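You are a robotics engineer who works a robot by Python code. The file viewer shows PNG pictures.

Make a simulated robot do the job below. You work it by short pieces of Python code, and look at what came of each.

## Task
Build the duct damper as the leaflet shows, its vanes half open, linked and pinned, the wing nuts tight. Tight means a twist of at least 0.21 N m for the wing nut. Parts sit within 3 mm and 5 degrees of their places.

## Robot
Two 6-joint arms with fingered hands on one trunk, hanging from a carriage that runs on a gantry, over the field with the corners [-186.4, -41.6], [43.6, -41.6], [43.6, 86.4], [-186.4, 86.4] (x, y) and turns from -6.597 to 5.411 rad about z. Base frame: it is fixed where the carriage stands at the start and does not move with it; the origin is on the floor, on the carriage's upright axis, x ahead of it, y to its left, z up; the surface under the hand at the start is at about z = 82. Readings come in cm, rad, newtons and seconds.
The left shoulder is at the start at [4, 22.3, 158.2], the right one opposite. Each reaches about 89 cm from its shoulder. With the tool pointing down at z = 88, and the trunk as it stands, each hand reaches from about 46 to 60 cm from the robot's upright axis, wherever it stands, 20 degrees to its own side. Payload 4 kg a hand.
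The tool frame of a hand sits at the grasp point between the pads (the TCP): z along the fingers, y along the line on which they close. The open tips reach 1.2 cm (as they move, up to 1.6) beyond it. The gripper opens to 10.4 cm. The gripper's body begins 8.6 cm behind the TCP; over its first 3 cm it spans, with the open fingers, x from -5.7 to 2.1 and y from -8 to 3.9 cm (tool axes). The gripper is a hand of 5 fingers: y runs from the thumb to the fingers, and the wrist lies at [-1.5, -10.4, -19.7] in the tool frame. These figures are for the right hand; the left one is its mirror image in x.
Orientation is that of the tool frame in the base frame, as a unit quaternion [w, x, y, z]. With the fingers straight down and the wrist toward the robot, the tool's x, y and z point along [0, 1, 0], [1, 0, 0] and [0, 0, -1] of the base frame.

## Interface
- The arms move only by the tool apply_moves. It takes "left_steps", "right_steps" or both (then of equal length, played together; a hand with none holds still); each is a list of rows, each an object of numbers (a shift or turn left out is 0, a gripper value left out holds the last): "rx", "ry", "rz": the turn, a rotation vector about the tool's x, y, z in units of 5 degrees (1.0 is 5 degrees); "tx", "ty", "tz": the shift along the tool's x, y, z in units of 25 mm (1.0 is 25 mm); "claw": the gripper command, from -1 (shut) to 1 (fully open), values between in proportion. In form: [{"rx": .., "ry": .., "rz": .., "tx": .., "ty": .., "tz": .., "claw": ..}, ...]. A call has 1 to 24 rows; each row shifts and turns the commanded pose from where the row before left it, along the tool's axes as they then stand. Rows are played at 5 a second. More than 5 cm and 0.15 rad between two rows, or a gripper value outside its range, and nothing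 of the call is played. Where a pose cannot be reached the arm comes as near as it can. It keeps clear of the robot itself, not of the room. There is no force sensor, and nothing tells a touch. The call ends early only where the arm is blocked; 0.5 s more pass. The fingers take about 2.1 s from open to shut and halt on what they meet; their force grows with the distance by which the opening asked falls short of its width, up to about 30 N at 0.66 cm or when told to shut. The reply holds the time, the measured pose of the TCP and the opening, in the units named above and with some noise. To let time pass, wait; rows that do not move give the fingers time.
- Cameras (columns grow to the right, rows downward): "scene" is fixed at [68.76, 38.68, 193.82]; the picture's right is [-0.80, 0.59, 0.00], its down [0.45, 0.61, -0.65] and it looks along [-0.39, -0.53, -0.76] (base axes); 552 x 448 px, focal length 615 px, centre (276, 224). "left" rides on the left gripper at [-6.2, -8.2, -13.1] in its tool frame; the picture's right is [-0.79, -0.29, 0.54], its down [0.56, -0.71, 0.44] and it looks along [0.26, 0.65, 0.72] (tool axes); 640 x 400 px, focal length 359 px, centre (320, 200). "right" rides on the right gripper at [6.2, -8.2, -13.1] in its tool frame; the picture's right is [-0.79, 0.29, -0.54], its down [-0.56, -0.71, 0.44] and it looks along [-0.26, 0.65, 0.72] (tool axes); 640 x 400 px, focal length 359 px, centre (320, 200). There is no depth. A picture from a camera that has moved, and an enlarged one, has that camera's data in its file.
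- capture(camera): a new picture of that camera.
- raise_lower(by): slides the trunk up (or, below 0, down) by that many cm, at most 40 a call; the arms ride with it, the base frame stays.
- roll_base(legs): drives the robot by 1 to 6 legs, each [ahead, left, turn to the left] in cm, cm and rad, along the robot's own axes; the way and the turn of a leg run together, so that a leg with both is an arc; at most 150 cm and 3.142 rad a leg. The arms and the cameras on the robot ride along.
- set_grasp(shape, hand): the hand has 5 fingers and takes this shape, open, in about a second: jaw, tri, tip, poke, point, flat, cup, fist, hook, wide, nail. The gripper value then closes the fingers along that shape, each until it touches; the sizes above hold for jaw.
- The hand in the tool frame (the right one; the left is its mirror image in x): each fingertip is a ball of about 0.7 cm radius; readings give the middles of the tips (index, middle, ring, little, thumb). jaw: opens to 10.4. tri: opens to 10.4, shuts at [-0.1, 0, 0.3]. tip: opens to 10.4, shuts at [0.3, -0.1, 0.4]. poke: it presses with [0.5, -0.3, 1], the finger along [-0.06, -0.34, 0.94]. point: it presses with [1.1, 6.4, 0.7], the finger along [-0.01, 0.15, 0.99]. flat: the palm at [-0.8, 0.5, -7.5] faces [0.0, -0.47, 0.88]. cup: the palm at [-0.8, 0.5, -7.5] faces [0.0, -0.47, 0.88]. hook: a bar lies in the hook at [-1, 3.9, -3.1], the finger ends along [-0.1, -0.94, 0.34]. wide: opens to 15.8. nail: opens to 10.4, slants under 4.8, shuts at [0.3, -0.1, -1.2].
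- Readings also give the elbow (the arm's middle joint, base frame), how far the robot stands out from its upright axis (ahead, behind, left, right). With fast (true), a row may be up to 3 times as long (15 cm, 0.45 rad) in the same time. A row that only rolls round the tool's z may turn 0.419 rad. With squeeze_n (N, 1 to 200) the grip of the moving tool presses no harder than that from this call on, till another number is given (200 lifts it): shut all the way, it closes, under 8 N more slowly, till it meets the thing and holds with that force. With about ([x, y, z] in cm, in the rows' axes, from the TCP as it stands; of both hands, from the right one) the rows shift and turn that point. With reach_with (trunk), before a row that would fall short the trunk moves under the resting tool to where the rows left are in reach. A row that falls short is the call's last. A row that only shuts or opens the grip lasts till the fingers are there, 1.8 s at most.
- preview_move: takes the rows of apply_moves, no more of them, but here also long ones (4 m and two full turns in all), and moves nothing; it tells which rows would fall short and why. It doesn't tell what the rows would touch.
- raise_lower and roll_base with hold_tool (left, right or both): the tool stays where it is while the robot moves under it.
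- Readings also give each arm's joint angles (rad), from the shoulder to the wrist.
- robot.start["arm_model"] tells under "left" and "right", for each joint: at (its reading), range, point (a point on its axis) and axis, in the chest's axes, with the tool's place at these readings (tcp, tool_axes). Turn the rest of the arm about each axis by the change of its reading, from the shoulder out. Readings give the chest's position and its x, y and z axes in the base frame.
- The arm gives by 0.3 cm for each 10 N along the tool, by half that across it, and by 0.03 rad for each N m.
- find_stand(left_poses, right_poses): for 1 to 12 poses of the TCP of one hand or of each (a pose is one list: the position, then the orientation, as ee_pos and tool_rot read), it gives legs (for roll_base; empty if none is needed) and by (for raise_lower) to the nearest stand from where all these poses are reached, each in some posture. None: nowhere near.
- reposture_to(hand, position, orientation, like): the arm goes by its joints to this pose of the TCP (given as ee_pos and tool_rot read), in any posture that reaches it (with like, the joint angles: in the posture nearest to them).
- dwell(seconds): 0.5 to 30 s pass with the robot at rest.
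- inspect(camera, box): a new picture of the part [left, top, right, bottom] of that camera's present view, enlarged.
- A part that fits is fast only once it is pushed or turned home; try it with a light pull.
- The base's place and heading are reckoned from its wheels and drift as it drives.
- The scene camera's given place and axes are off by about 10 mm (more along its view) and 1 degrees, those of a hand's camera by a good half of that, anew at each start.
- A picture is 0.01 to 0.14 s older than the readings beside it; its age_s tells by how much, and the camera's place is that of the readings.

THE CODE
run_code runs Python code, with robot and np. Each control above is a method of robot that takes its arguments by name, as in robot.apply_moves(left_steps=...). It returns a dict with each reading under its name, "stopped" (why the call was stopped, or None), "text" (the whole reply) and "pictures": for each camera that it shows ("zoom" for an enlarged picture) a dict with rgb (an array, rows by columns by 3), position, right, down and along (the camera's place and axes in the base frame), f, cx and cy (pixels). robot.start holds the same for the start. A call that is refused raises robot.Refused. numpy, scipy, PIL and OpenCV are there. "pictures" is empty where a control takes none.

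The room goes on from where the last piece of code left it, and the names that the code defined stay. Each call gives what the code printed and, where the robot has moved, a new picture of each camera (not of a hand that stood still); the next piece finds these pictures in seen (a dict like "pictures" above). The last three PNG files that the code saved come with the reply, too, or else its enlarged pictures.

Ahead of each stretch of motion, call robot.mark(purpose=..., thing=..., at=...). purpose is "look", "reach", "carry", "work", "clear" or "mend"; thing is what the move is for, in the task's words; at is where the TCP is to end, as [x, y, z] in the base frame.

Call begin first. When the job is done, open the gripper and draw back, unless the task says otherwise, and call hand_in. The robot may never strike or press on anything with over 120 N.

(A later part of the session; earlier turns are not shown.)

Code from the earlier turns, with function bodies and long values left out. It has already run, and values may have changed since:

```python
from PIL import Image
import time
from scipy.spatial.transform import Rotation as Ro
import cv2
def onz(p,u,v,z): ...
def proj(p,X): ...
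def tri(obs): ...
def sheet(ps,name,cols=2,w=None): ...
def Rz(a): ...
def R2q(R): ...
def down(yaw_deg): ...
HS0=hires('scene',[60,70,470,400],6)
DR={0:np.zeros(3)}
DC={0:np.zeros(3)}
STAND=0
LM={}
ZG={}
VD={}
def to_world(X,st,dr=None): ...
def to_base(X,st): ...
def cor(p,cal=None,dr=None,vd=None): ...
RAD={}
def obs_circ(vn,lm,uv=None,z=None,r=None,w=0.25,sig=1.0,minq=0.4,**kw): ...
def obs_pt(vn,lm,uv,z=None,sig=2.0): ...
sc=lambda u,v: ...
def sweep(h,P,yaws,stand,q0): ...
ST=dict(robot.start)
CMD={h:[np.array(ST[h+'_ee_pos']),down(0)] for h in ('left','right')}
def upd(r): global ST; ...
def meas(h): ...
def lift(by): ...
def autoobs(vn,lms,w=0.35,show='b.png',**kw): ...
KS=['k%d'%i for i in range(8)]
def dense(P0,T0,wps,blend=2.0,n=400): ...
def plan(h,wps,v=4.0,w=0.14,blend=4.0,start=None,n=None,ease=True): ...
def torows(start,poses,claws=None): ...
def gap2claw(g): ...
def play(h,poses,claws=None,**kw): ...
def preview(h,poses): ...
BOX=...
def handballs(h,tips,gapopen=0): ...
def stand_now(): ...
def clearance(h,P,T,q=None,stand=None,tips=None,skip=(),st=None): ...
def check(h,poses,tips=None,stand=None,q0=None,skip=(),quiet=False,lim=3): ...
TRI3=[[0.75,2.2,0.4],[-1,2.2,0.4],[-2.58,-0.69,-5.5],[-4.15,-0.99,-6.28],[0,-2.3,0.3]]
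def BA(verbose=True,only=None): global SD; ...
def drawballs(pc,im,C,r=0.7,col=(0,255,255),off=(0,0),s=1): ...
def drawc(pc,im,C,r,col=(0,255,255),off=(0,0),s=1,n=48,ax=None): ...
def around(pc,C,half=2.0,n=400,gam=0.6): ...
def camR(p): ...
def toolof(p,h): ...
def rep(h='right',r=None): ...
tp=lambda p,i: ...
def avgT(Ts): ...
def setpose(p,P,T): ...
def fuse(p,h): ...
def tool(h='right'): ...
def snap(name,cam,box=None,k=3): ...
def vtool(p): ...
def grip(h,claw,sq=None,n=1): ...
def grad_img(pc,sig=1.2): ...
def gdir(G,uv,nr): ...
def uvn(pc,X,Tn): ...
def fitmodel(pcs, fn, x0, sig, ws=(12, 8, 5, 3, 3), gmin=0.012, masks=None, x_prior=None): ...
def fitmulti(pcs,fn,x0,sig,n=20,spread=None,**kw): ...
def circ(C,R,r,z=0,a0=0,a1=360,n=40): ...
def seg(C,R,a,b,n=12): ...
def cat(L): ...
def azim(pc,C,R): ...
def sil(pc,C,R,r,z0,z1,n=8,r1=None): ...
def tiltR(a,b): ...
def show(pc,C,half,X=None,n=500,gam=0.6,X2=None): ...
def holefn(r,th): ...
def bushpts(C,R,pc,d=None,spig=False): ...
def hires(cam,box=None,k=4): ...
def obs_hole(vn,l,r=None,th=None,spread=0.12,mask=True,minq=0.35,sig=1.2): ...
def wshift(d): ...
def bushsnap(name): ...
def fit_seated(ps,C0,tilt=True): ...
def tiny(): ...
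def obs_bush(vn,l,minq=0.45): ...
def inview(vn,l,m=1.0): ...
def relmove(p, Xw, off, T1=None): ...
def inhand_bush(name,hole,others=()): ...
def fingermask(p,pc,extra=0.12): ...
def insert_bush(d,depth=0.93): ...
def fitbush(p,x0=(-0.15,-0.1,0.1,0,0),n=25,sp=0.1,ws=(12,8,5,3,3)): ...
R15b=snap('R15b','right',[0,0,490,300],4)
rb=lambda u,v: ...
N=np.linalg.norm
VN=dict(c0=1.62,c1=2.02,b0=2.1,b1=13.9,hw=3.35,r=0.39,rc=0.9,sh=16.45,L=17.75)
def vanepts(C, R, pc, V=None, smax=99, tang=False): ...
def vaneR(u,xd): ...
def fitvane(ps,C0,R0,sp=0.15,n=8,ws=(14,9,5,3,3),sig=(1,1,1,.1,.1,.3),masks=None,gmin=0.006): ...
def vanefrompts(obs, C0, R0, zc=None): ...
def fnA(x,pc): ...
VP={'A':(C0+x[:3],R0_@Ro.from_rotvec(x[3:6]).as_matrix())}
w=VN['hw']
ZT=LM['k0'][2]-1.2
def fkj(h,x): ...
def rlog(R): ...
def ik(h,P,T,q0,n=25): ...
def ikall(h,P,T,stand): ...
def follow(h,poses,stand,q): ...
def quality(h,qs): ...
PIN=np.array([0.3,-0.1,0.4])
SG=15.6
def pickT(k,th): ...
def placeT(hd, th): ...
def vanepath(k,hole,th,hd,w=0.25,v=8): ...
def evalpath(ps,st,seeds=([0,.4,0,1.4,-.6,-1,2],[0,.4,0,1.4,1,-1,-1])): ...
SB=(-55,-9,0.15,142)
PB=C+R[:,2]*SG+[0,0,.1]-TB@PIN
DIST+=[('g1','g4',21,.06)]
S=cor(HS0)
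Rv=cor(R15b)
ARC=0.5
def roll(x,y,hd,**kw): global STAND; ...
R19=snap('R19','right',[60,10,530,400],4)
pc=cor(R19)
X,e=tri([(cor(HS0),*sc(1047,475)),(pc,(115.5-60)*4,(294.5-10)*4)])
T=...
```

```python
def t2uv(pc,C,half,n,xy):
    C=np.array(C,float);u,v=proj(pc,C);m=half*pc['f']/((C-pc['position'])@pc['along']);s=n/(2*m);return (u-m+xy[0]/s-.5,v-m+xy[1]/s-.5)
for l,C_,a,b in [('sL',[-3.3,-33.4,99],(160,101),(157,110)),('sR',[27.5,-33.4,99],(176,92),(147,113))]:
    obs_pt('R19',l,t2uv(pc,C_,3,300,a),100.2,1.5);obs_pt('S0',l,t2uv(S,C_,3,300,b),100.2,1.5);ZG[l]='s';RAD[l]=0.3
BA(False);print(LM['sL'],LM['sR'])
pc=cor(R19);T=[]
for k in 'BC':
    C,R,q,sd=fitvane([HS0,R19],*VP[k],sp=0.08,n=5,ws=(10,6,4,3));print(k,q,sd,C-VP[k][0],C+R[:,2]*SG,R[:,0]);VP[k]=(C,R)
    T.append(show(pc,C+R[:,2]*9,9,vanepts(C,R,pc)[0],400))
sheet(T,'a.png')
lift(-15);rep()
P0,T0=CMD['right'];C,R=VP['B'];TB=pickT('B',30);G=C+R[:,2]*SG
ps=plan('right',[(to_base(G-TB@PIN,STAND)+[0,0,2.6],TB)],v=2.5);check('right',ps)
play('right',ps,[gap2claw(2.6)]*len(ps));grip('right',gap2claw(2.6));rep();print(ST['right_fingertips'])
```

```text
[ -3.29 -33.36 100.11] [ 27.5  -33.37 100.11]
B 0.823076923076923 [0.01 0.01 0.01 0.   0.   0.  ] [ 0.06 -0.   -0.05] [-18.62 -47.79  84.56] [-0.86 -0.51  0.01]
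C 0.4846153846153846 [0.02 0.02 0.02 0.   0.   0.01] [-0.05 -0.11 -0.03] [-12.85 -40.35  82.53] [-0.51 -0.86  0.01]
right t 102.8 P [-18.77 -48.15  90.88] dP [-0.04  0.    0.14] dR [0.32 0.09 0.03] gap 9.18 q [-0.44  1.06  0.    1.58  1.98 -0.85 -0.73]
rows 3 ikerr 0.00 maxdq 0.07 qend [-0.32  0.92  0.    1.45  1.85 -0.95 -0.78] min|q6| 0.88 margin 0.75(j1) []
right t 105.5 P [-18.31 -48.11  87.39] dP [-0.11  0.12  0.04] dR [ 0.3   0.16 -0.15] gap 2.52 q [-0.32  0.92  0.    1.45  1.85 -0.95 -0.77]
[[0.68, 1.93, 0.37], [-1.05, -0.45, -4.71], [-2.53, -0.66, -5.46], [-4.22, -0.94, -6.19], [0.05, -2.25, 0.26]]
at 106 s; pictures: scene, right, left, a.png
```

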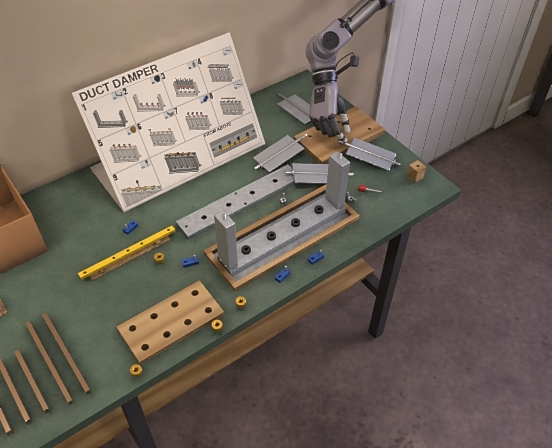

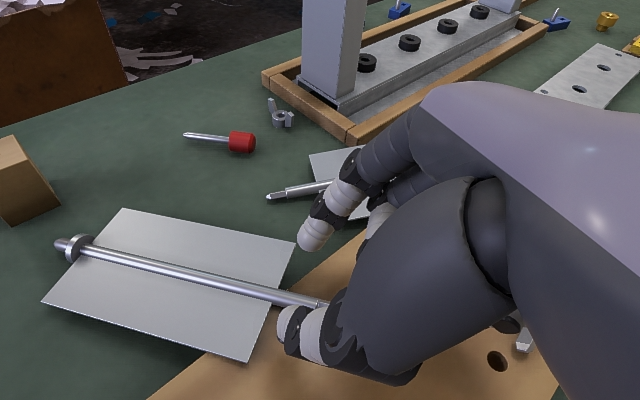

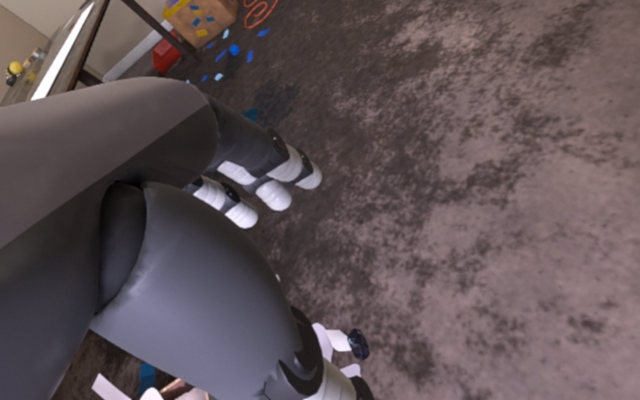

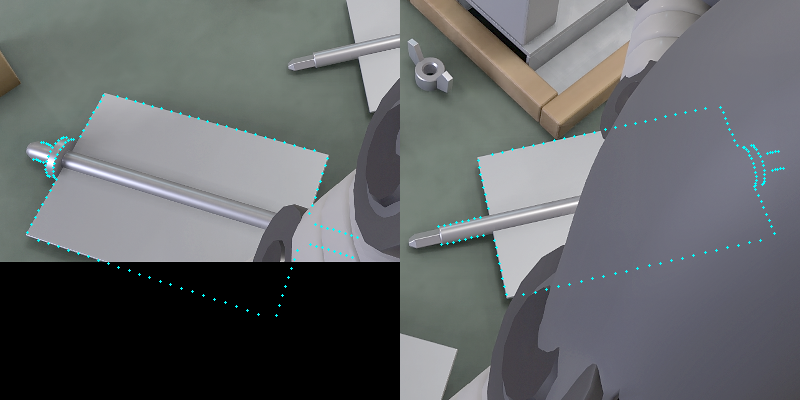

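```python
R20=snap('R20','right',[20,0,600,400],3)
T=[obs_bush('R20','g%d'%i) for i in range(1,5)]+[obs_hole('R20',l) for l in ('t1','t2')]+[obs_circ('R20','v0',w=0.25)]
BA()
pc=cor(R20);C,R,q,sd=fitvane([HS0,R19,R20],*VP['B'],sp=0.05,n=4,ws=(10,6,4,3),masks=[None,fingermask(R19,cor(R19)),fingermask(R20,pc)]);print(q,C-VP['B'][0],C+R[:,2]*SG,R[:,0]);VP['B']=(C,R)
yp=np.array([0.5,1.85,0.08]);yp/=N(yp);zp=np.array([0,0,1.])-yp*yp[2];zp/=N(zp);RP=np.c_[np.cross(yp,zp),yp,zp]
PIN=np.array([0.3,-0.12,0.34])
TB=pickT('B',30)@RP.T;G=C+R[:,2]*SG
Pg,Tg=relmove(R20,np.r_[G[:2],LM['v0'][2]+0.62],PIN,TB);print(G,Pg,CMD['right'][0])
ps=plan('right',[(Pg+[0,0,1.0],Tg),(Pg,Tg)],v=1.5,w=0.1);check('right',ps)
print([c for c in [(round((Pg+Tg@c)[2]-r-LM['v0'][2],2),n) for c,r,n in handballs('right',ST['right_fingertips'])] if c[0]<1.5])
sheet([cv2.resize(t,(150,150)) for t in T],'b.png',cols=8);Image.fromarray(show(pc,C+R[:,2]*10,9,vanepts(C,R,pc)[0],600)).save('a.png')
```

```text
rms 0.39 n 146 worst [('R14', 'b3', 2.5), ('R14', 'y2', 2.1), ('R1', 'y2', 1.7), ('S0', 'b3', 1.6)] tips [-0.4  1.3  1.2 -1.   0.3  1.3]
scene [ 1.01  0.48 -0.34] [-0.2  -0.05 -0.49] sd [0.2  0.25 0.1 ] [0.1  0.08 0.06]
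right [ 0.33 -0.02  0.59] [-0.25 -0.12  0.57] sd [0.04 0.03 0.04] [0.06 0.06 0.06]
stand 1 [0.03 0.07] -0.07 sd [0.09 0.12]
  vd R18 [0.03 0.03 0.02] [ 0.01 -0.01 -0.02]
  vd R19 [-0.04  0.04 -0.01] [0.01 0.03 0.04]
  vd R20 [ 0.04 -0.04  0.04] [-0.   -0.05 -0.04]
0.7435897435897436 [ 0.01 -0.01  0.01] [-18.61 -47.8   84.57] [-0.86 -0.51  0.  ]
[-18.61 -47.8   84.57] [-18.27 -48.27  84.59] [-18.2  -48.23  87.35]
rows 5 ikerr 0.00 maxdq 0.12 qend [-0.38  0.86  0.    1.5   1.65 -0.78 -0.47] min|q6| 0.77 margin 0.76(j1) [(1.6, 'table', 'tip0', 4)]
[(np.float64(1.4), 'f0'), (np.float64(0.68), 'tip0'), (np.float64(-0.22), 'tip0'), (np.float64(1.43), 'f2'), (np.float64(1.08), 'f2'), (np.float64(1.26), 'tip2'), (np.float64(0.84), 'f3'), (np.float64(0.94), 'f3'), (np.float64(0.6), 'f3'), (np.float64(0.26), 'f3'), (np.float64(0.44), 'tip3'), (np.float64(1.08), 'tip4'), (np.float64(-0.06), 'tip4')]
at 106 s; pictures: b.png, a.png
```

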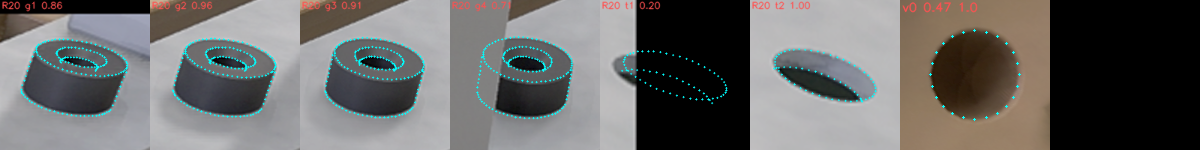

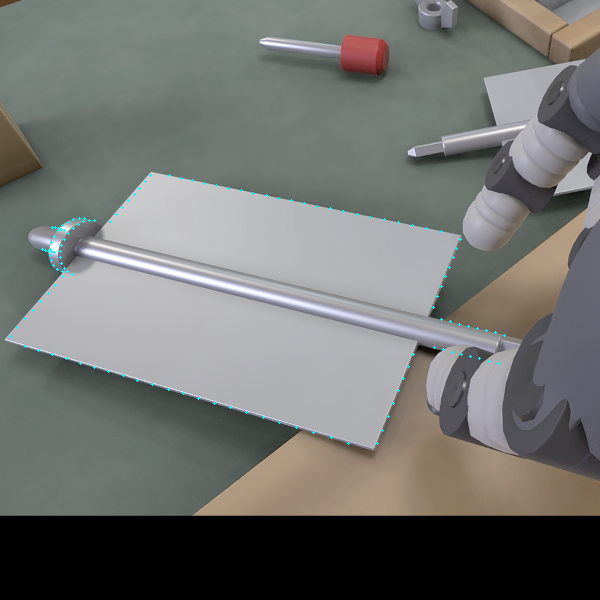

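```python
C,R,q,sd=fitvane([R20],*VP['B'],sp=0.08,n=10,ws=(10,6,4,3),masks=[fingermask(R20,pc)]);G=C+R[:,2]*SG;print(q,sd,G,R[:,2],R[:,0])
VP['B']=(C,R);TB=pickT('B',27)@RP.T
Pg,Tg=relmove(R20,np.r_[G[:2],LM['v0'][2]+0.72],PIN,TB)
ps=plan('right',[(Pg+[0,0,1.0],Tg),(Pg,Tg)],v=1.5,w=0.1)
play('right',ps,[gap2claw(2.0)]*len(ps));rep()
grip('right',-1,30);rep();print(ST['right_fingertips'])
R21=snap('R21','right',[20,120,400,380],3);pc=cor(R21)
C1,R1_,q,sd=fitvane([R21],C,R,sp=0.15,n=10,masks=[fingermask(R21,pc)]);P,Tt=vtool(R21)
print(q,'shaft pt in tool',Tt.T@(C1+R1_[:,2]*SG-P),'u',R1_[:,2],'x',R1_[:,0])
Image.fromarray(show(pc,C1+R1_[:,2]*11,8.5,vanepts(C1,R1_,pc)[0],700)).save('a.png')
```

```text
0.8153846153846154 [0.01 0.02 0.04 0.   0.   0.  ] [-18.63 -47.79  84.58] [ 0.51 -0.85  0.12] [-0.86 -0.51  0.  ]
right t 107.0 P [-18.27 -48.2   85.04] dP [0.02 0.04 0.33] dR [0.4  0.03 0.03] gap 2.24 q [-0.42  0.87  0.    1.57  1.59 -0.72 -0.42]
right t 107.9 P [-18.38 -48.18  84.97] dP [-0.09  0.06  0.26] dR [ 0.51 -0.14  0.06] gap 1.2 q [-0.42  0.87  0.    1.57  1.6  -0.72 -0.43]
[[0.61, 0.59, 0.1], [-0.97, -0.37, -5.35], [-2.62, -0.75, -6.19], [-4.15, -1.03, -6.71], [0.02, -0.06, -0.17]]
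0.1076923076923077 shaft pt in tool [ 0.33 -0.08  0.21] u [ 0.58 -0.8   0.15] x [-0.79 -0.6  -0.11]
at 108 s; pictures: scene, right, a.png
```

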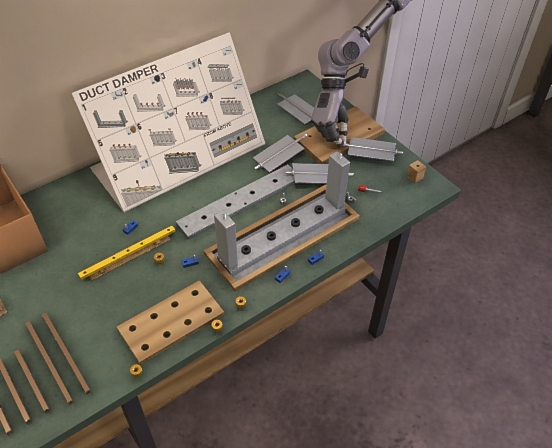

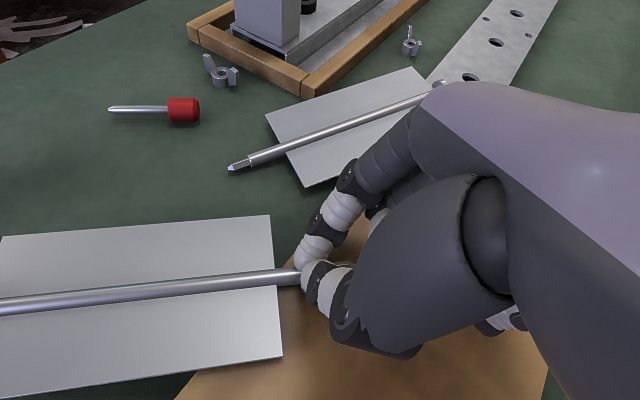

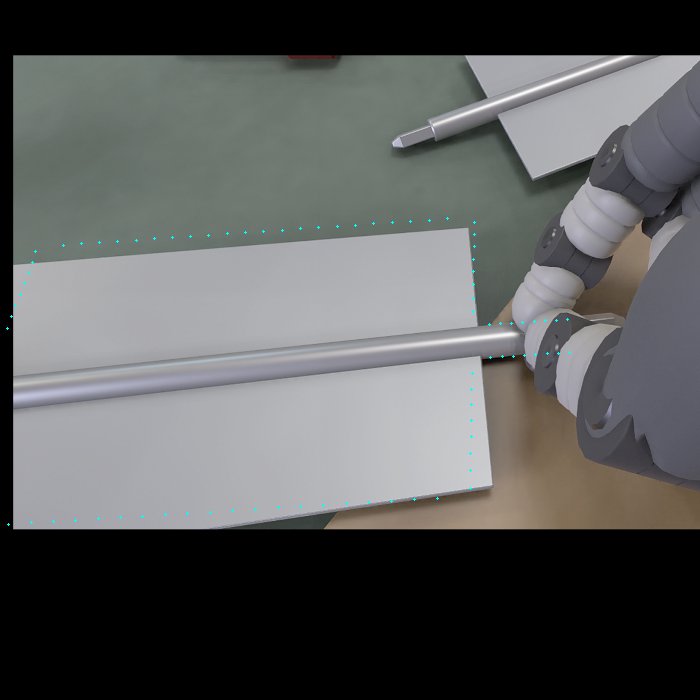

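```python
R22=snap('R22','right',[250,215,390,325],6);S6=snap('S6','scene',[300,95,410,175],6)
sheet([R22['rgb'],S6['rgb']],'a.png');print(ST['right_finger_gap'])
R21=snap('R21','right',[0,150,400,400],3);pc=cor(R21);S6c=cor(S6)
o=[(pc,[w,0,VN['b1']],(282*3,(358-150)*3)),(pc,[-w,0,VN['b1']],(269*3,(215-150)*3)),(pc,[-w,0,VN['b0']],(2*3,(236-150)*3))]
C1,R1_,e=vanefrompts(o,C,R,[(1.8,ZT+0.9)]);C1,R1_,q,sd=fitvane([R21,S6],C1,R1_,sp=0.1,n=8,masks=[fingermask(R21,pc),None]);P,Tt=vtool(R21)
print(e,q,'shaft pt',C1+R1_[:,2]*SG,'in tool',Tt.T@(C1+R1_[:,2]*SG-P),'u',R1_[:,2],Tt.T@R1_[:,2],'x',R1_[:,0])
print('tips world',P+R21['tips']@Tt.T)
sheet([show(pc,C1+R1_[:,2]*11,8.5,vanepts(C1,R1_,pc)[0],450),show(S6c,C1+R1_[:,2]*9,10,vanepts(C1,R1_,S6c)[0],450)],'b.png')
```

```text
1.2
2.4110675002816606 0.5653846153846154 shaft pt [-17.91 -47.52  82.87] in tool [-0.5   0.82  2.04] u [ 0.68 -0.73  0.  ] [-0.78  0.45 -0.44] x [-0.66 -0.63 -0.41]
tips world [[-17.99 -47.43  85.11]
 [-17.49 -51.32  89.32]
 [-17.32 -53.2   89.36]
 [-17.15 -54.82  89.15]
 [-18.43 -48.24  85.14]]
at 108 s; pictures: a.png, b.png
```

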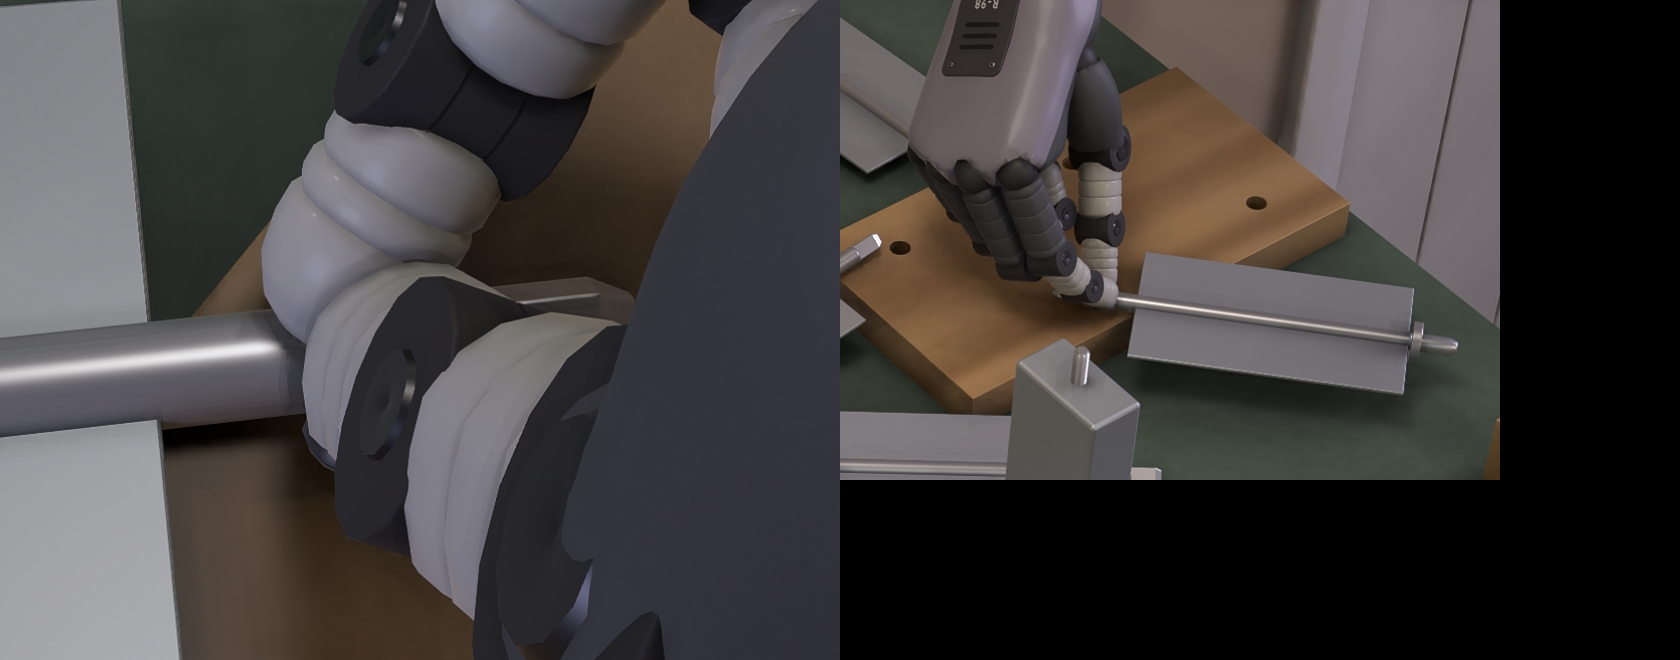

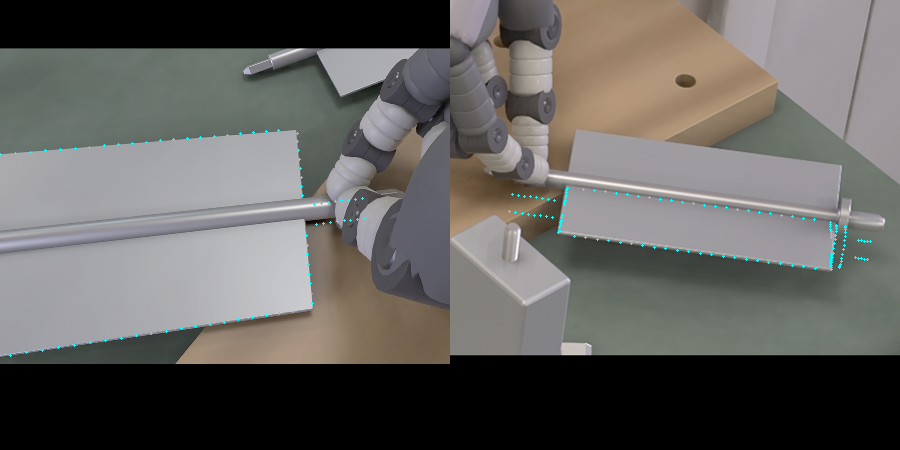

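```python
robot.mark(purpose='mend',thing='vane',at=[-18.4,-48,88])
P0,T0=CMD['right']
play('right',[(P0,T0)],[gap2claw(2.4)])
Tn=down(35)
ps=plan('right',[(P0+[0,0,1.5],T0),(P0+[0,0.3,3.6],Tn)],v=2.5);check('right',ps);play('right',ps)
upd(robot.set_grasp(shape='tri',hand='right'));rep()
S7=snap('S7','scene',[300,95,420,180],6);R23=snap('R23','right',[0,0,420,400],3)
sheet([S7['rgb'],cv2.resize(R23['rgb'],None,fx=.43,fy=.43,interpolation=cv2.INTER_AREA)],'a.png')
```

```text
rows 7 ikerr 0.00 maxdq 0.13 qend [-0.63  0.91  0.    1.9   0.99 -0.53 -0.34] min|q6| 0.53 margin 0.52(j1) []
right t 112.3 P [-18.33 -47.91  88.35] dP [-0.04  0.04  0.04] dR [0.3  0.25 0.01] gap 10.06 q [-0.63  0.92  0.    1.9   1.01 -0.53 -0.34]
at 112 s; pictures: scene, right, a.png
```

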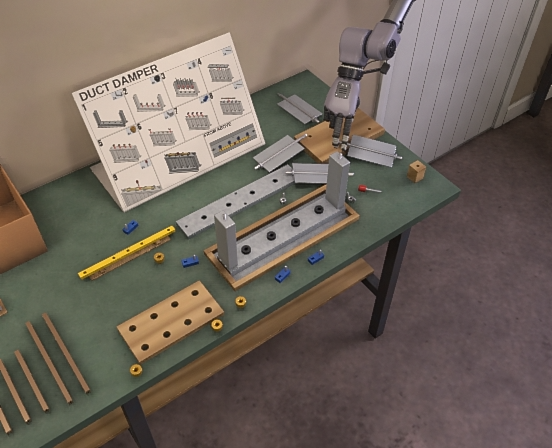

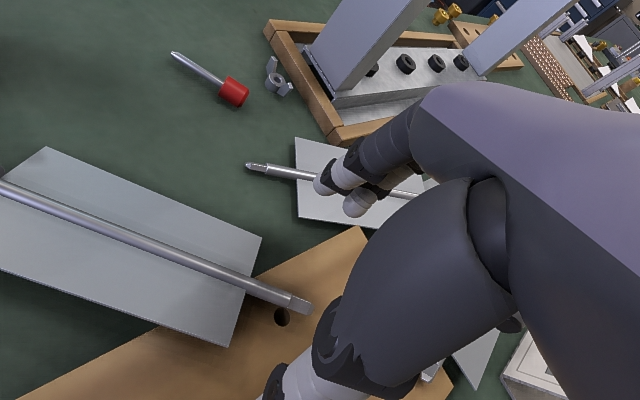

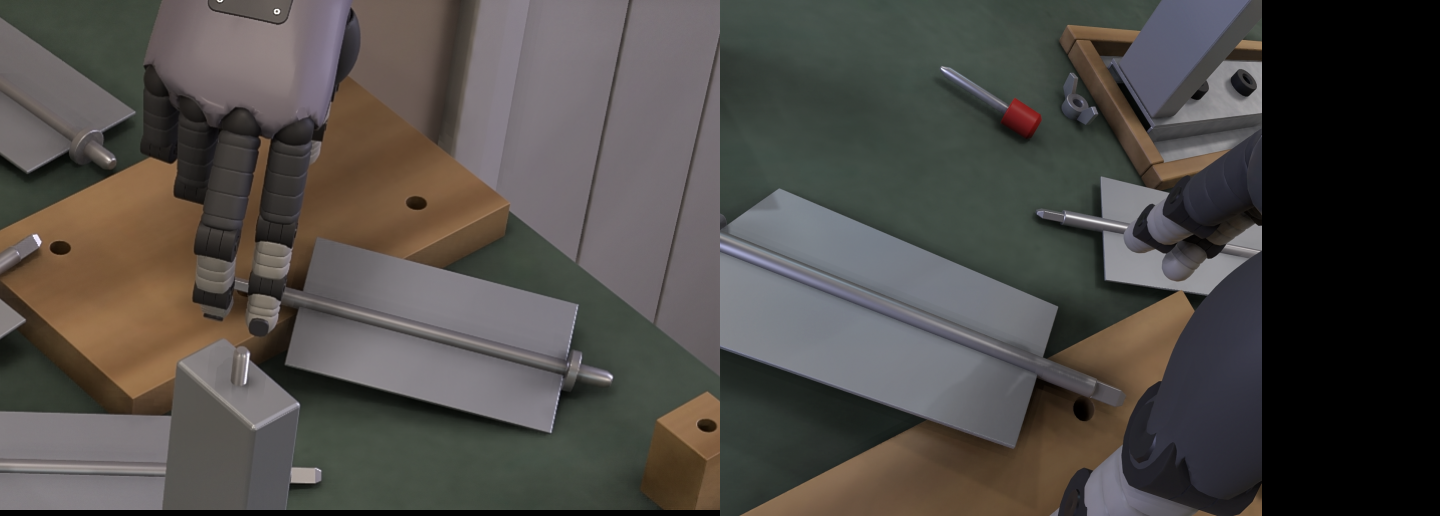

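```python
T=[obs_bush('R23','g%d'%i) for i in (2,3)];BA(False)
pc=cor(R23);S7c=cor(S7);b0,b1=VN['b0'],VN['b1']
o=[(S7c,[w,0,b1],(317,238)),(S7c,[w,0,b0],(578,305)),(S7c,[-w,0,b0],(552,432)),(S7c,[-w,0,b1],(286,365)),(pc,[-w,0,b1],(784,714)),(pc,[w,0,b1],(688,1040)),(pc,[-w,0,b0],(140,440))]
C,R,e=vanefrompts(o,*VP['B']);C,R,q,sd=fitvane([R23,S7],C,R,sp=0.04,n=5,ws=(8,5,3,3),masks=[fingermask(R23,pc),None]);VP['B']=(C,R)
print(e,q,'s15.5',C+R[:,2]*15.5,'collar',C+R[:,2]*1.8,R[:,2],R[:,0],VD['R23'][:3])
sheet([show(pc,C+R[:,2]*14,5,vanepts(C,R,pc)[0],500)]+T,'a.png',cols=3)
PIN=np.array([0.0,0.0,0.36]);SG=15.45
def vanepath(k,hole,th,hd,w=0.25,v=8):
    C,R=VP[k];Tp=pickT(k,th);G=C+R[:,2]*SG+[0,0,.1];Pp=G-Tp@PIN
    rel=th+np.degrees(np.arcsin(R[2,2]));Tq=placeT(hd,rel);Pq=LM[hole]+[0,0,0.9-VN['c0']+SG]-Tq@PIN
    Tm=(Ro.from_matrix(Tp)*Ro.from_rotvec(0.55*rlog(Tp.T@Tq))).as_matrix()
    return [(Pp,Tp)]+plan('right',[(Pp+[0,0,5],Tp),(np.r_[(Pp[:2]*0.75+Pq[:2]*0.25),101],Tm),(Pq+[-3,-9,5],Tq),(Pq+[0,0,4],Tq),(Pq,Tq)],start=(Pp,Tp),w=w,v=v,ease=False)
TRI1=[[0.62,1.0,0.4],[-1,1.0,0.4],[-2.58,-0.69,-5.5],[-4.15,-0.99,-6.28],[0,-1.0,0.3]]
for hd in (25,35,45):
    ps=vanepath('B','h1',0,hd);check('right',ps,tips=TRI1)
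    print([c for c in clearance('right',*ps[-1],tips=TRI3) if c[0]<4])
```

```text
2.548941316893604 0.75 s15.5 [-18.5  -47.72  84.61] collar [-27.34 -37.39  82.89] [ 0.65 -0.75  0.13] [-0.76 -0.6   0.25] [ 0.01 -0.    0.02]
rows 10 ikerr 3.79 maxdq 0.57 qend [ 0.88  0.03  0.    0.03 -2.26 -0.79  1.05] min|q6| 0.54 margin 0.00(j4) [(-0.7, 'studL', 'j6', 7), (-0.5, 'postL', 'j6', 7), (1.5, 'postR', 'f0', 9), (1.8, 'table', 'tip0', 0), (2.6, 'studR', 'tip1', 9)]
[(0.7, 'postR', 'tip0'), (1.6, 'studR', 'tip1')]
rows 10 ikerr 0.01 maxdq 0.69 qend [ 0.67  0.07  0.    0.37 -2.31 -0.56  1.  ] min|q6| 0.36 margin 0.33(j4) [(-2.6, 'studL', 'j6', 7), (-0.9, 'postL', 'j6', 7), (1.8, 'table', 'tip0', 0), (2.0, 'postR', 'tip0', 9), (2.7, 'studR', 'tip1', 9)]
[(1.0, 'postR', 'tip0'), (1.9, 'studR', 'tip1')]
rows 10 ikerr 0.01 maxdq 0.95 qend [ 0.55  0.15  0.    0.61 -2.53 -0.33  1.21] min|q6| 0.17 margin 0.33(j5) [(-2.0, 'postL', 'j6', 9), (-1.6, 'studL', 'j6', 8), (1.8, 'table', 'tip0', 0), (2.1, 'postR', 'tip0', 9), (2.8, 'studR', 'tip1', 9)]
[(1.2, 'postR', 'tip0'), (2.0, 'postL', 'wrist'), (2.2, 'studR', 'tip1'), (2.7, 'studL', 'wrist')]
at 112 s; pictures: a.png
```

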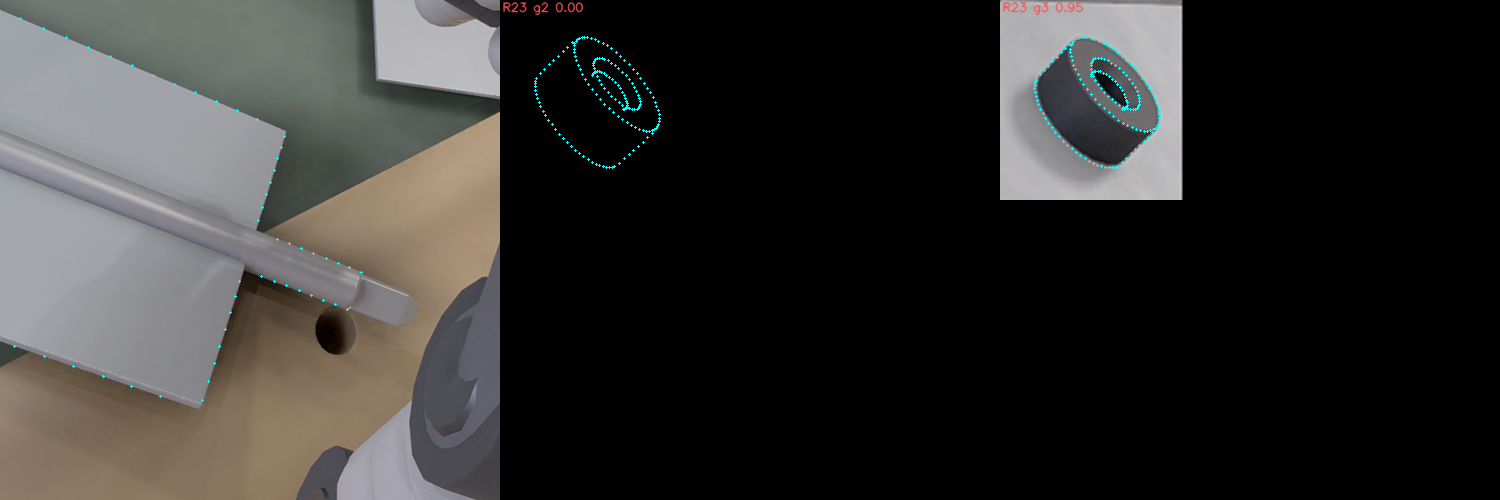

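```python
C,R=VP['B'];TB=pickT('B',0);G=C+R[:,2]*SG
Pg,Tg=relmove(R23,np.r_[G[:2],LM['v0'][2]+0.68],PIN,TB)
robot.mark(purpose='reach',thing='vane',at=[round(float(a),1) for a in Pg])
ps=plan('right',[(Pg+[0,0,1.6],Tg)],n=7)+plan('right',[(Pg,Tg)],start=(Pg+[0,0,1.6],Tg),n=3)
play('right',ps,[gap2claw(2.0)]*len(ps));rep();print(ST['right_fingertips'])
R24=snap('R24','right',[230,200,390,350],4);pc=cor(R24);P,Tt=vtool(R24)
im,off,s=around(pc,P,3.2,600);drawballs(pc,im,(P+R24['tips']@Tt.T)[[0,1,4]],off=off,s=s);Image.fromarray(im).save('a.png')
print('tips z over block',(P+R24['tips']@Tt.T)[[0,1,4],2]-LM['v0'][2],'shaft in tool',Tt.T@(G-P))
```

```text
right t 114.6 P [-18.5  -47.73  85.24] dP [-0.    0.02  0.34] dR [0.47 0.03 0.05] gap 2.04 q [-0.53  0.82  0.    1.78  1.16 -0.62 -0.66]
[[0.72, 1.67, 0.34], [-0.96, 1.72, 0.34], [-2.65, -0.66, -5.53], [-4.18, -1.01, -6.18], [0.02, -1.71, 0.29]]
tips z over block [0.99 0.99 1.03] shaft in tool [ 0.03 -0.01  0.64]
at 115 s; pictures: scene, right, a.png
```

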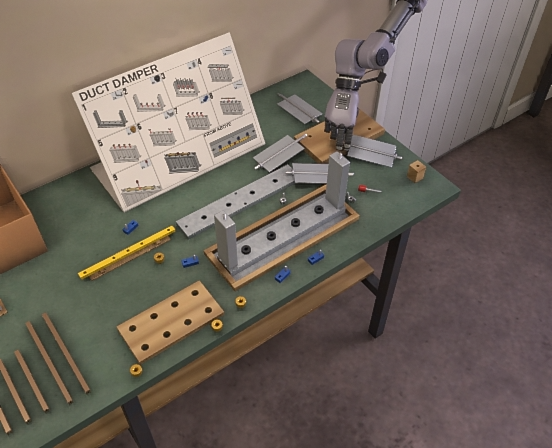

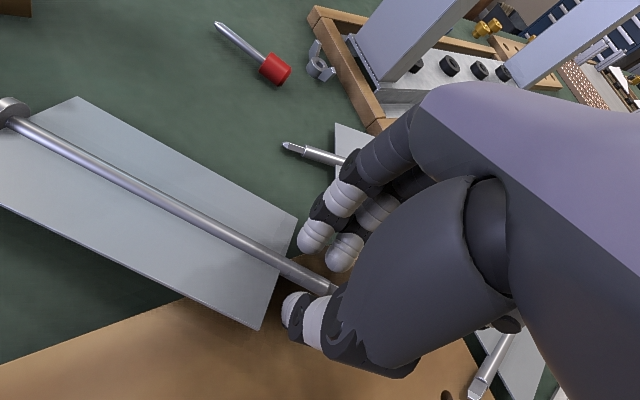

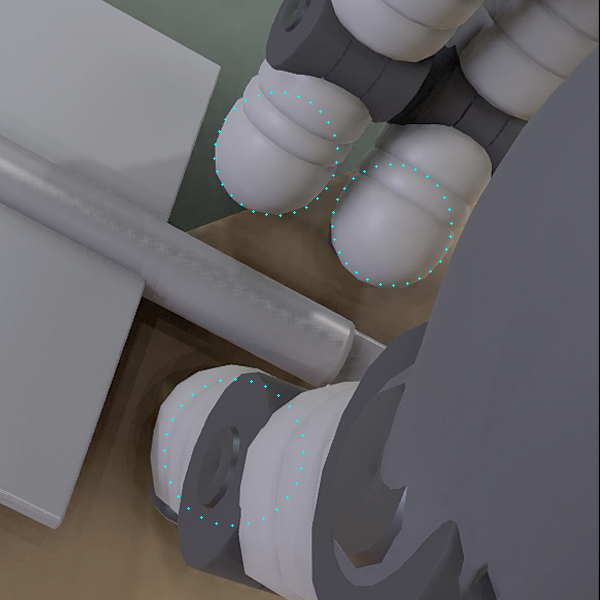

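```python
grip('right',-1,10);rep();print(ST['right_fingertips'])
R25=snap('R25','right',[0,80,400,360],3);pc=cor(R25);P,Tt=vtool(R25)
C1,R1_,q,sd=fitvane([R25],*VP['B'],sp=0.12,n=14,masks=[fingermask(R25,pc)])
print(q,'shaft pt in tool',Tt.T@(C1+R1_[:,2]*SG-P),'u',Tt.T@R1_[:,2],'x',R1_[:,0],'collar',C1+R1_[:,2]*1.8)
sheet([show(pc,P,2.6,None,500),show(pc,C1+R1_[:,2]*10,9,vanepts(C1,R1_,pc)[0],500)],'a.png')
```

```text
right t 116.1 P [-18.59 -47.74  85.22] dP [-0.09  0.    0.32] dR [0.24 0.22 0.11] gap 0.21 q [-0.53  0.82  0.    1.79  1.15 -0.63 -0.65]
[[0.64, 0.63, 0.51], [-1.03, 0.67, 0.32], [-2.57, -0.73, -5.71], [-4.18, -1.01, -6.37], [-0.05, -1.11, 0.31]]
0.5692307692307692 shaft pt in tool [ 0.02 -0.17  0.62] u [-0.99 -0.01 -0.12] x [-0.77 -0.62  0.17] collar [-27.45 -37.44  82.89]
at 116 s; pictures: scene, right, a.png
```

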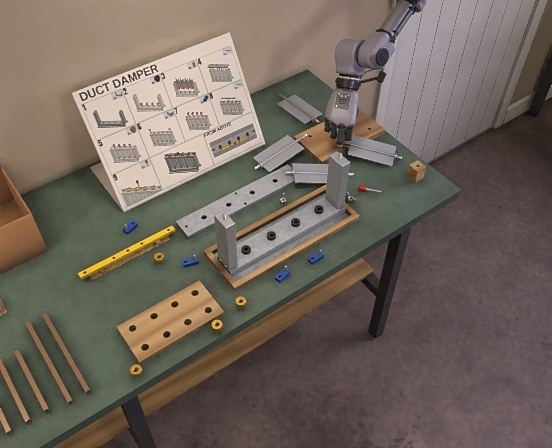

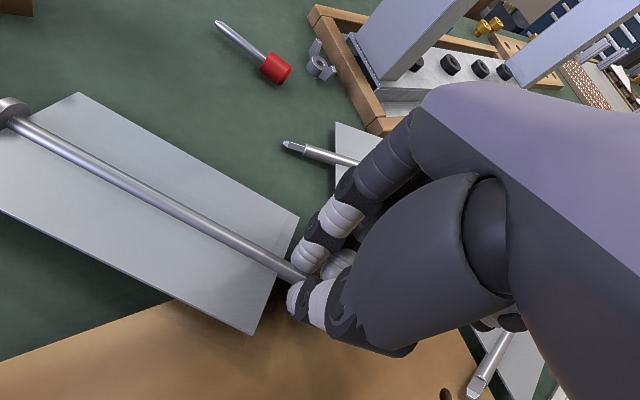

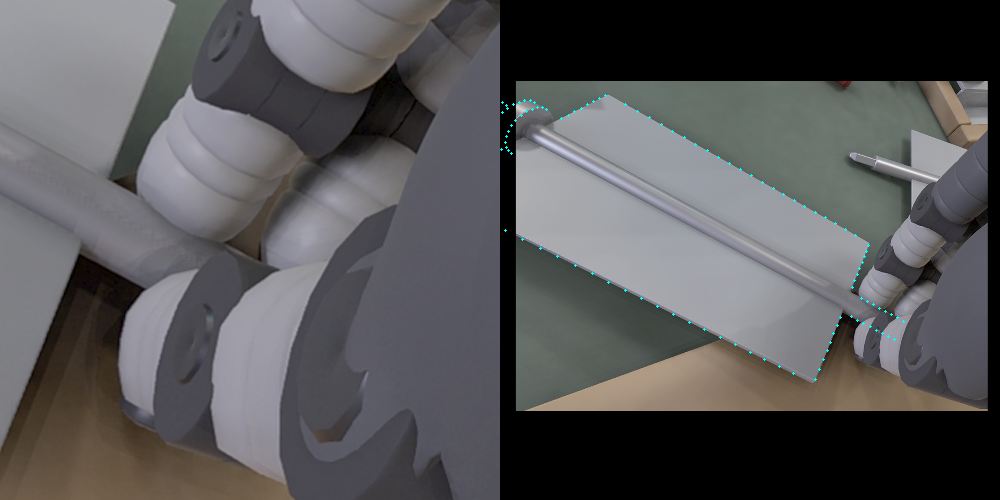

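```python
x1=LM['h1'][0];y1=LM['h1'][1]
BOX.update(postR=([LM['sR'][0]-1.15,y1-2.25,84],[LM['sR'][0]+1.15,y1+2.25,98.4]),postL=([LM['sL'][0]-1.15,y1-2.25,84],[LM['sL'][0]+1.15,y1+2.25,98.4]),
 studR=(LM['sR']-[.3,.3,2],LM['sR']+[.3,.3,.05]),studL=(LM['sL']-[.3,.3,2],LM['sL']+[.3,.3,.05]),rail=([-4.6,y1-2.9,82],[28.9,y1+2.9,84.2]),table=([-32,-83,78],[120,-18.3,82.0]))
def placepose(hole,hd,th=7,pin=(0,-0.15,0.6),sg=15.45):
    Tq=placeT(hd,th);return LM[hole]+[0,0,0.9-VN['c0']+sg]-Tq@np.array(pin),Tq
for hole in ('h1','h2','h3','h4'):
    print(hole,[(hd,clearance('right',*placepose(hole,hd),tips=TRI3)[0]) for hd in (-30,-15,0,15,30,45)])
HD={'h1':15,'h2':15,'h3':10,'h4':-20}
def scoreplace(hole,hd,st):
    P,T=placepose(hole,hd);ps=[(P,T),(P+[0,0,4],T),(P+[-2,7,4],T)]
    s_,qs=evalpath(ps,st,([0,.3,0,1.4,-1.6,-.8,0.2],))
    if s_<0: return -1,0
    return s_,min([c[0] for c in clearance('right',P,T,qs[0],st,TRI3,('studR','postR')) if c[2] in('j6','fore','upper','wrist')]+[9])
def scorepick(k,st):
    C,R=VP[k];T=pickT(k,0);P=C+R[:,2]*SG+[0,0,.5];return evalpath([(P,T),(P+[0,0,8],T)],st)[0]
out=[];t0=time.time()
for hd in (-0.3,0,0.15):
  for x in (-50,-42,-34,-26):
    for y in (6,12,18,24):
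      for z in (130,136,142):
        st=(x,y,hd,z);a=[scorepick('A',st),scorepick('C',st)]
        if min(a)<0.05: continue
        b=[scoreplace(h_,HD[h_],st) for h_ in HD]
        out.append((min(a+[v[0] for v in b]),st,a,b))
out.sort(reverse=True);print(time.time()-t0)
for o in out[:6]: print(o)
```

```text
h1 [(-30, (-0.9, 'postR', 'f0')), (-15, (-0.9, 'postR', 'f0')), (0, (-0.6, 'postR', 'f0')), (15, (0.5, 'postR', 'f0')), (30, (1.1, 'postR', 'tip0')), (45, (1.5, 'postR', 'tip0'))]
h2 [(-30, (4.0, 'postR', 'f0')), (-15, (5.1, 'postR', 'f0')), (0, (6.4, 'postR', 'f0')), (15, (7.2, 'postR', 'f0')), (30, (4.6, 'postL', 'cam')), (45, (-0.1, 'postL', 'cam'))]
h3 [(-30, (8.3, 'postL', 'tip4')), (-15, (7.4, 'postL', 'thumb')), (0, (6.4, 'postL', 'thumb')), (15, (4.8, 'postL', 'thumb')), (30, (3.1, 'postL', 'thumb')), (45, (1.0, 'postL', 'thumb'))]
h4 [(-30, (1.4, 'postL', 'tip4')), (-15, (0.9, 'postL', 'tip4')), (0, (-0.0, 'postL', 'thumb')), (15, (-0.3, 'postL', 'thumb')), (30, (-0.5, 'studL', 'thumb')), (45, (-0.9, 'studL', 'thumb'))]
6.335005283355713
(0.3, (-34, 24, 0, 142), [0.51, 0.45], [(0.42, 8.7), (0.47, 7.1), (0.48, 9), (0.3, 9)])
(0.27, (-42, 18, 0.15, 142), [0.3, 0.34], [(0.42, 8.8), (0.43, 7.5), (0.41, 9), (0.27, 9)])
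(0.26, (-42, 24, 0.15, 142), [0.26, 0.5], [(0.41, 7.9), (0.56, 6.8), (0.58, 9), (0.43, 9)])
(0.22, (-42, 24, 0, 136), [0.56, 0.22], [(0.38, 9), (0.41, 8.7), (0.42, 9), (0.29, 9)])
(0.18, (-50, 24, 0.15, 136), [0.23, 0.28], [(0.18, 8.1), (0.49, 7.9), (0.57, 9), (0.44, 9)])
(0.14, (-42, 18, 0, 142), [0.6, 0.22], [(0.27, 8.3), (0.28, 7.4), (0.26, 9), (0.14, 9)])
at 116 s; pictures: none, as the robot has not moved
```

```python
def raisepath(C,R,Pw,Tw,Pend,Tend,n=14,pw=2.0):
    # C,R vane pose; Pw,Tw tool pose (world). Turn the tool to Tend while the collar leaves the table slowly.
    col=Tw.T@(C+R[:,2]*1.8-Pw);c0=Pw+Tw@col;c1=Pend+Tend@col;out=[]
    # split the turn into a yaw about the vertical and a pitch
    yaw=np.arctan2(Tend[1,1],Tend[0,1])-np.arctan2(Tw[1,1],Tw[0,1]);yaw=(yaw+np.pi)%(2*np.pi)-np.pi
    rv=rlog(Tw.T@Rz(-yaw)@Tend)
    st=np.ones(n);st[0]=.4;st[1]=.75;st[-1]=.4;st[-2]=.75
    for s in np.cumsum(st)/st.sum():
        T=Rz(yaw*s**1.5)@Tw@Ro.from_rotvec(rv*s).as_matrix();c=c0+(c1-c0)*np.array([s**pw,s**pw,0.35*s+0.65*s**2.5])
        out.append((c-T@col,T))
    return out
def w2c(p,poses):
    # world poses -> commanded poses, using the offset seen in view p
    P,Tt=vtool(p);Rb=Rz(-DR[p['st']][2]);Pc,Tc=p['cmd'];return [(Pc+Rb@(a-P),Rb@b@Tt.T@Rb.T@Tc) for a,b in poses]
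P,Tt=vtool(R25);VP['B']=(C1,R1_)
ps=raisepath(C1,R1_,P,Tt,np.array([-20,-43,105.]),placeT(35,7),n=15)
ps=[(a+[0,0,0.3],b) for a,b in w2c(R25,ps)];RB=ps
q=check('right',ps,tips=TRI1);print(preview('right',ps)[:200]);print([N(ps[i+1][0]-ps[i][0]).round(1) for i in range(14)])
robot.mark(purpose='carry',thing='vane',at=[22.6,-33.4,99])
play('right',ps[:5]);rep();print(ST['right_fingertips'])
def vane_in_hand(name,Ct,Rt,extra=(),box=(0,0,400,400),sp=0.15,n=14):
    p=snap(name,'right',list(box),3);pc=cor(p);P,Tt=vtool(p);ps_=[p]+list(extra)
    C,R,q,sd=fitvane(ps_,P+Tt@Ct,Tt@Rt,sp=sp,n=n,masks=[fingermask(p,pc)]+[None]*len(extra),ws=(18,12,7,4,3,3))
    Ct2,Rt2=Tt.T@(C-P),Tt.T@R
    print('q %.2f'%q,'pinch pt',Ct2+Rt2[:,2]*SG,'u_t',Rt2[:,2],'x_t',Rt2[:,0],'u_w',R[:,2],'stub',C)
    return p,Ct2,Rt2,C,R,show(pc,C+R[:,2]*10,9,vanepts(C,R,pc)[0],500)
Ct,Rt=Tt.T@(C1-P),Tt.T@R1_
R26,Ct,Rt,C,R,im=vane_in_hand('R26',Ct,Rt);Image.fromarray(im).save('a.png')
```

```text
rows 15 ikerr 0.01 maxdq 0.28 qend [-0.8   0.27  0.    2.01 -1.74 -0.63  0.58] min|q6| 0.49 margin 0.32(j1) [(2.7, 'table', 'tip0', 0)]
every row is in reach
right fingertips at the last pose, as now bent (base frame): [[-19.2, -42.9, 104.4], [-19.1, -43.0, 106.0], [-23.6, -39.0, 108.3], [-24.1, -38.9, 110.0], [-20.7, -43.9, 105.0]]
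[np.float64(1.3), np.float64(1.7), np.float64(1.7), np.float64(1.7), np.float64(1.7), np.float64(1.6), np.float64(1.6), np.float64(1.5), np.float64(1.5), np.float64(1.4), np.float64(1.4), np.float64(1.3), np.float64(1.0), np.float64(0.5)]
right t 117.6 P [-19.51 -46.54  92.29] dP [-0.07  0.12  0.2 ] dR [ 0.12 -0.01  0.06] gap 0.06 q [-0.78  0.7   0.    2.06  0.04 -0.5  -0.03]
[[0.59, 0.54, 0.32], [-1.03, 0.32, 0.02], [-2.72, -0.35, -6.6], [-4.31, -0.74, -7.09], [0.1, -0.41, 0.15]]
q 0.15 pinch pt [-0.32 -0.04  0.27] u_t [-0.98 -0.03 -0.18] x_t [ 0.05 -0.99 -0.13] u_w [ 0.49 -0.64  0.59] stub [-26.89 -37.02  83.01]
at 118 s; pictures: scene, right, a.png
```

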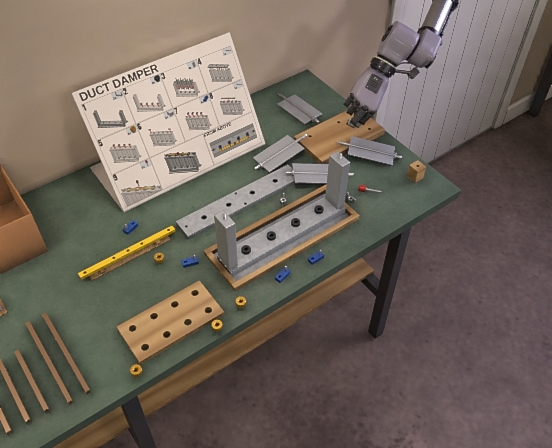

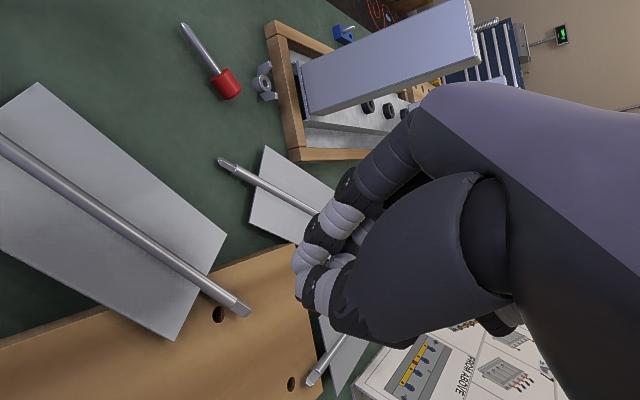

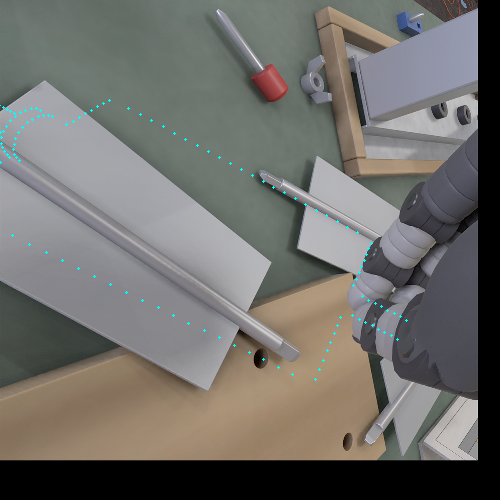

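```python
robot.mark(purpose='mend',thing='vane',at=[-18.5,-47.7,85])
S8=snap('S8','scene',[320,120,420,180],6);pc=cor(R26)
C,R,q,sd=fitvane([R26,S8],*VP['B'],sp=0.15,n=16,masks=[fingermask(R26,pc),None],ws=(18,12,7,4,3,3));print(q,C+R[:,2]*15.5,R[:,2],R[:,0]);VP['B']=(C,R)
im0=show(pc,C+R[:,2]*10,9,vanepts(C,R,pc)[0],400)
upd(robot.set_grasp(shape='nail',hand='right'));print(ST['right_fingertips'],ST['right_finger_gap'])
TB=pickT('B',0);G=C+R[:,2]*15.5;NP=np.array([0.3,-0.1,0])
Pg,Tg=relmove(R26,np.r_[G[:2],87.0],NP,TB)
ps=plan('right',[(Pg,Tg)],n=9);check('right',ps);play('right',ps,[gap2claw(1.9)]*len(ps));rep();print(ST['right_fingertips'])
R27=snap('R27','right',[0,80,400,400],3);R27b=snap('R27b','right',[255,195,395,345],4);S9=snap('S9','scene',[305,100,397,175],6)
sheet([im0,R27b['rgb'],S9['rgb']],'a.png',cols=3)
```

```text
0.7615384615384615 [-18.35 -47.74  84.64] [ 0.67 -0.74  0.13] [-0.74 -0.67  0.05]
[[1.13, 5.53, 0.33], [-1.04, -0.47, -4.49], [-2.59, -0.81, -5.59], [-4.23, -0.99, -6.4], [-0.03, -5.34, 0.27]] 9.31
rows 9 ikerr 0.00 maxdq 0.16 qend [-0.55  0.89  0.    1.82  1.19 -0.62 -0.64] min|q6| 0.49 margin 0.38(j1) []
right t 121.3 P [-18.04 -48.09  86.81] dP [-0.04 -0.04  0.01] dR [ 0.35 -0.05 -0.24] gap 1.94 q [-0.55  0.89  0.    1.82  1.2  -0.61 -0.64]
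[[0.71, 1.26, -1.3], [-0.95, -0.4, -4.75], [-2.57, -0.65, -5.61], [-4.19, -0.96, -6.19], [0.16, -1.77, -1.38]]
at 121 s; pictures: scene, right, a.png
```

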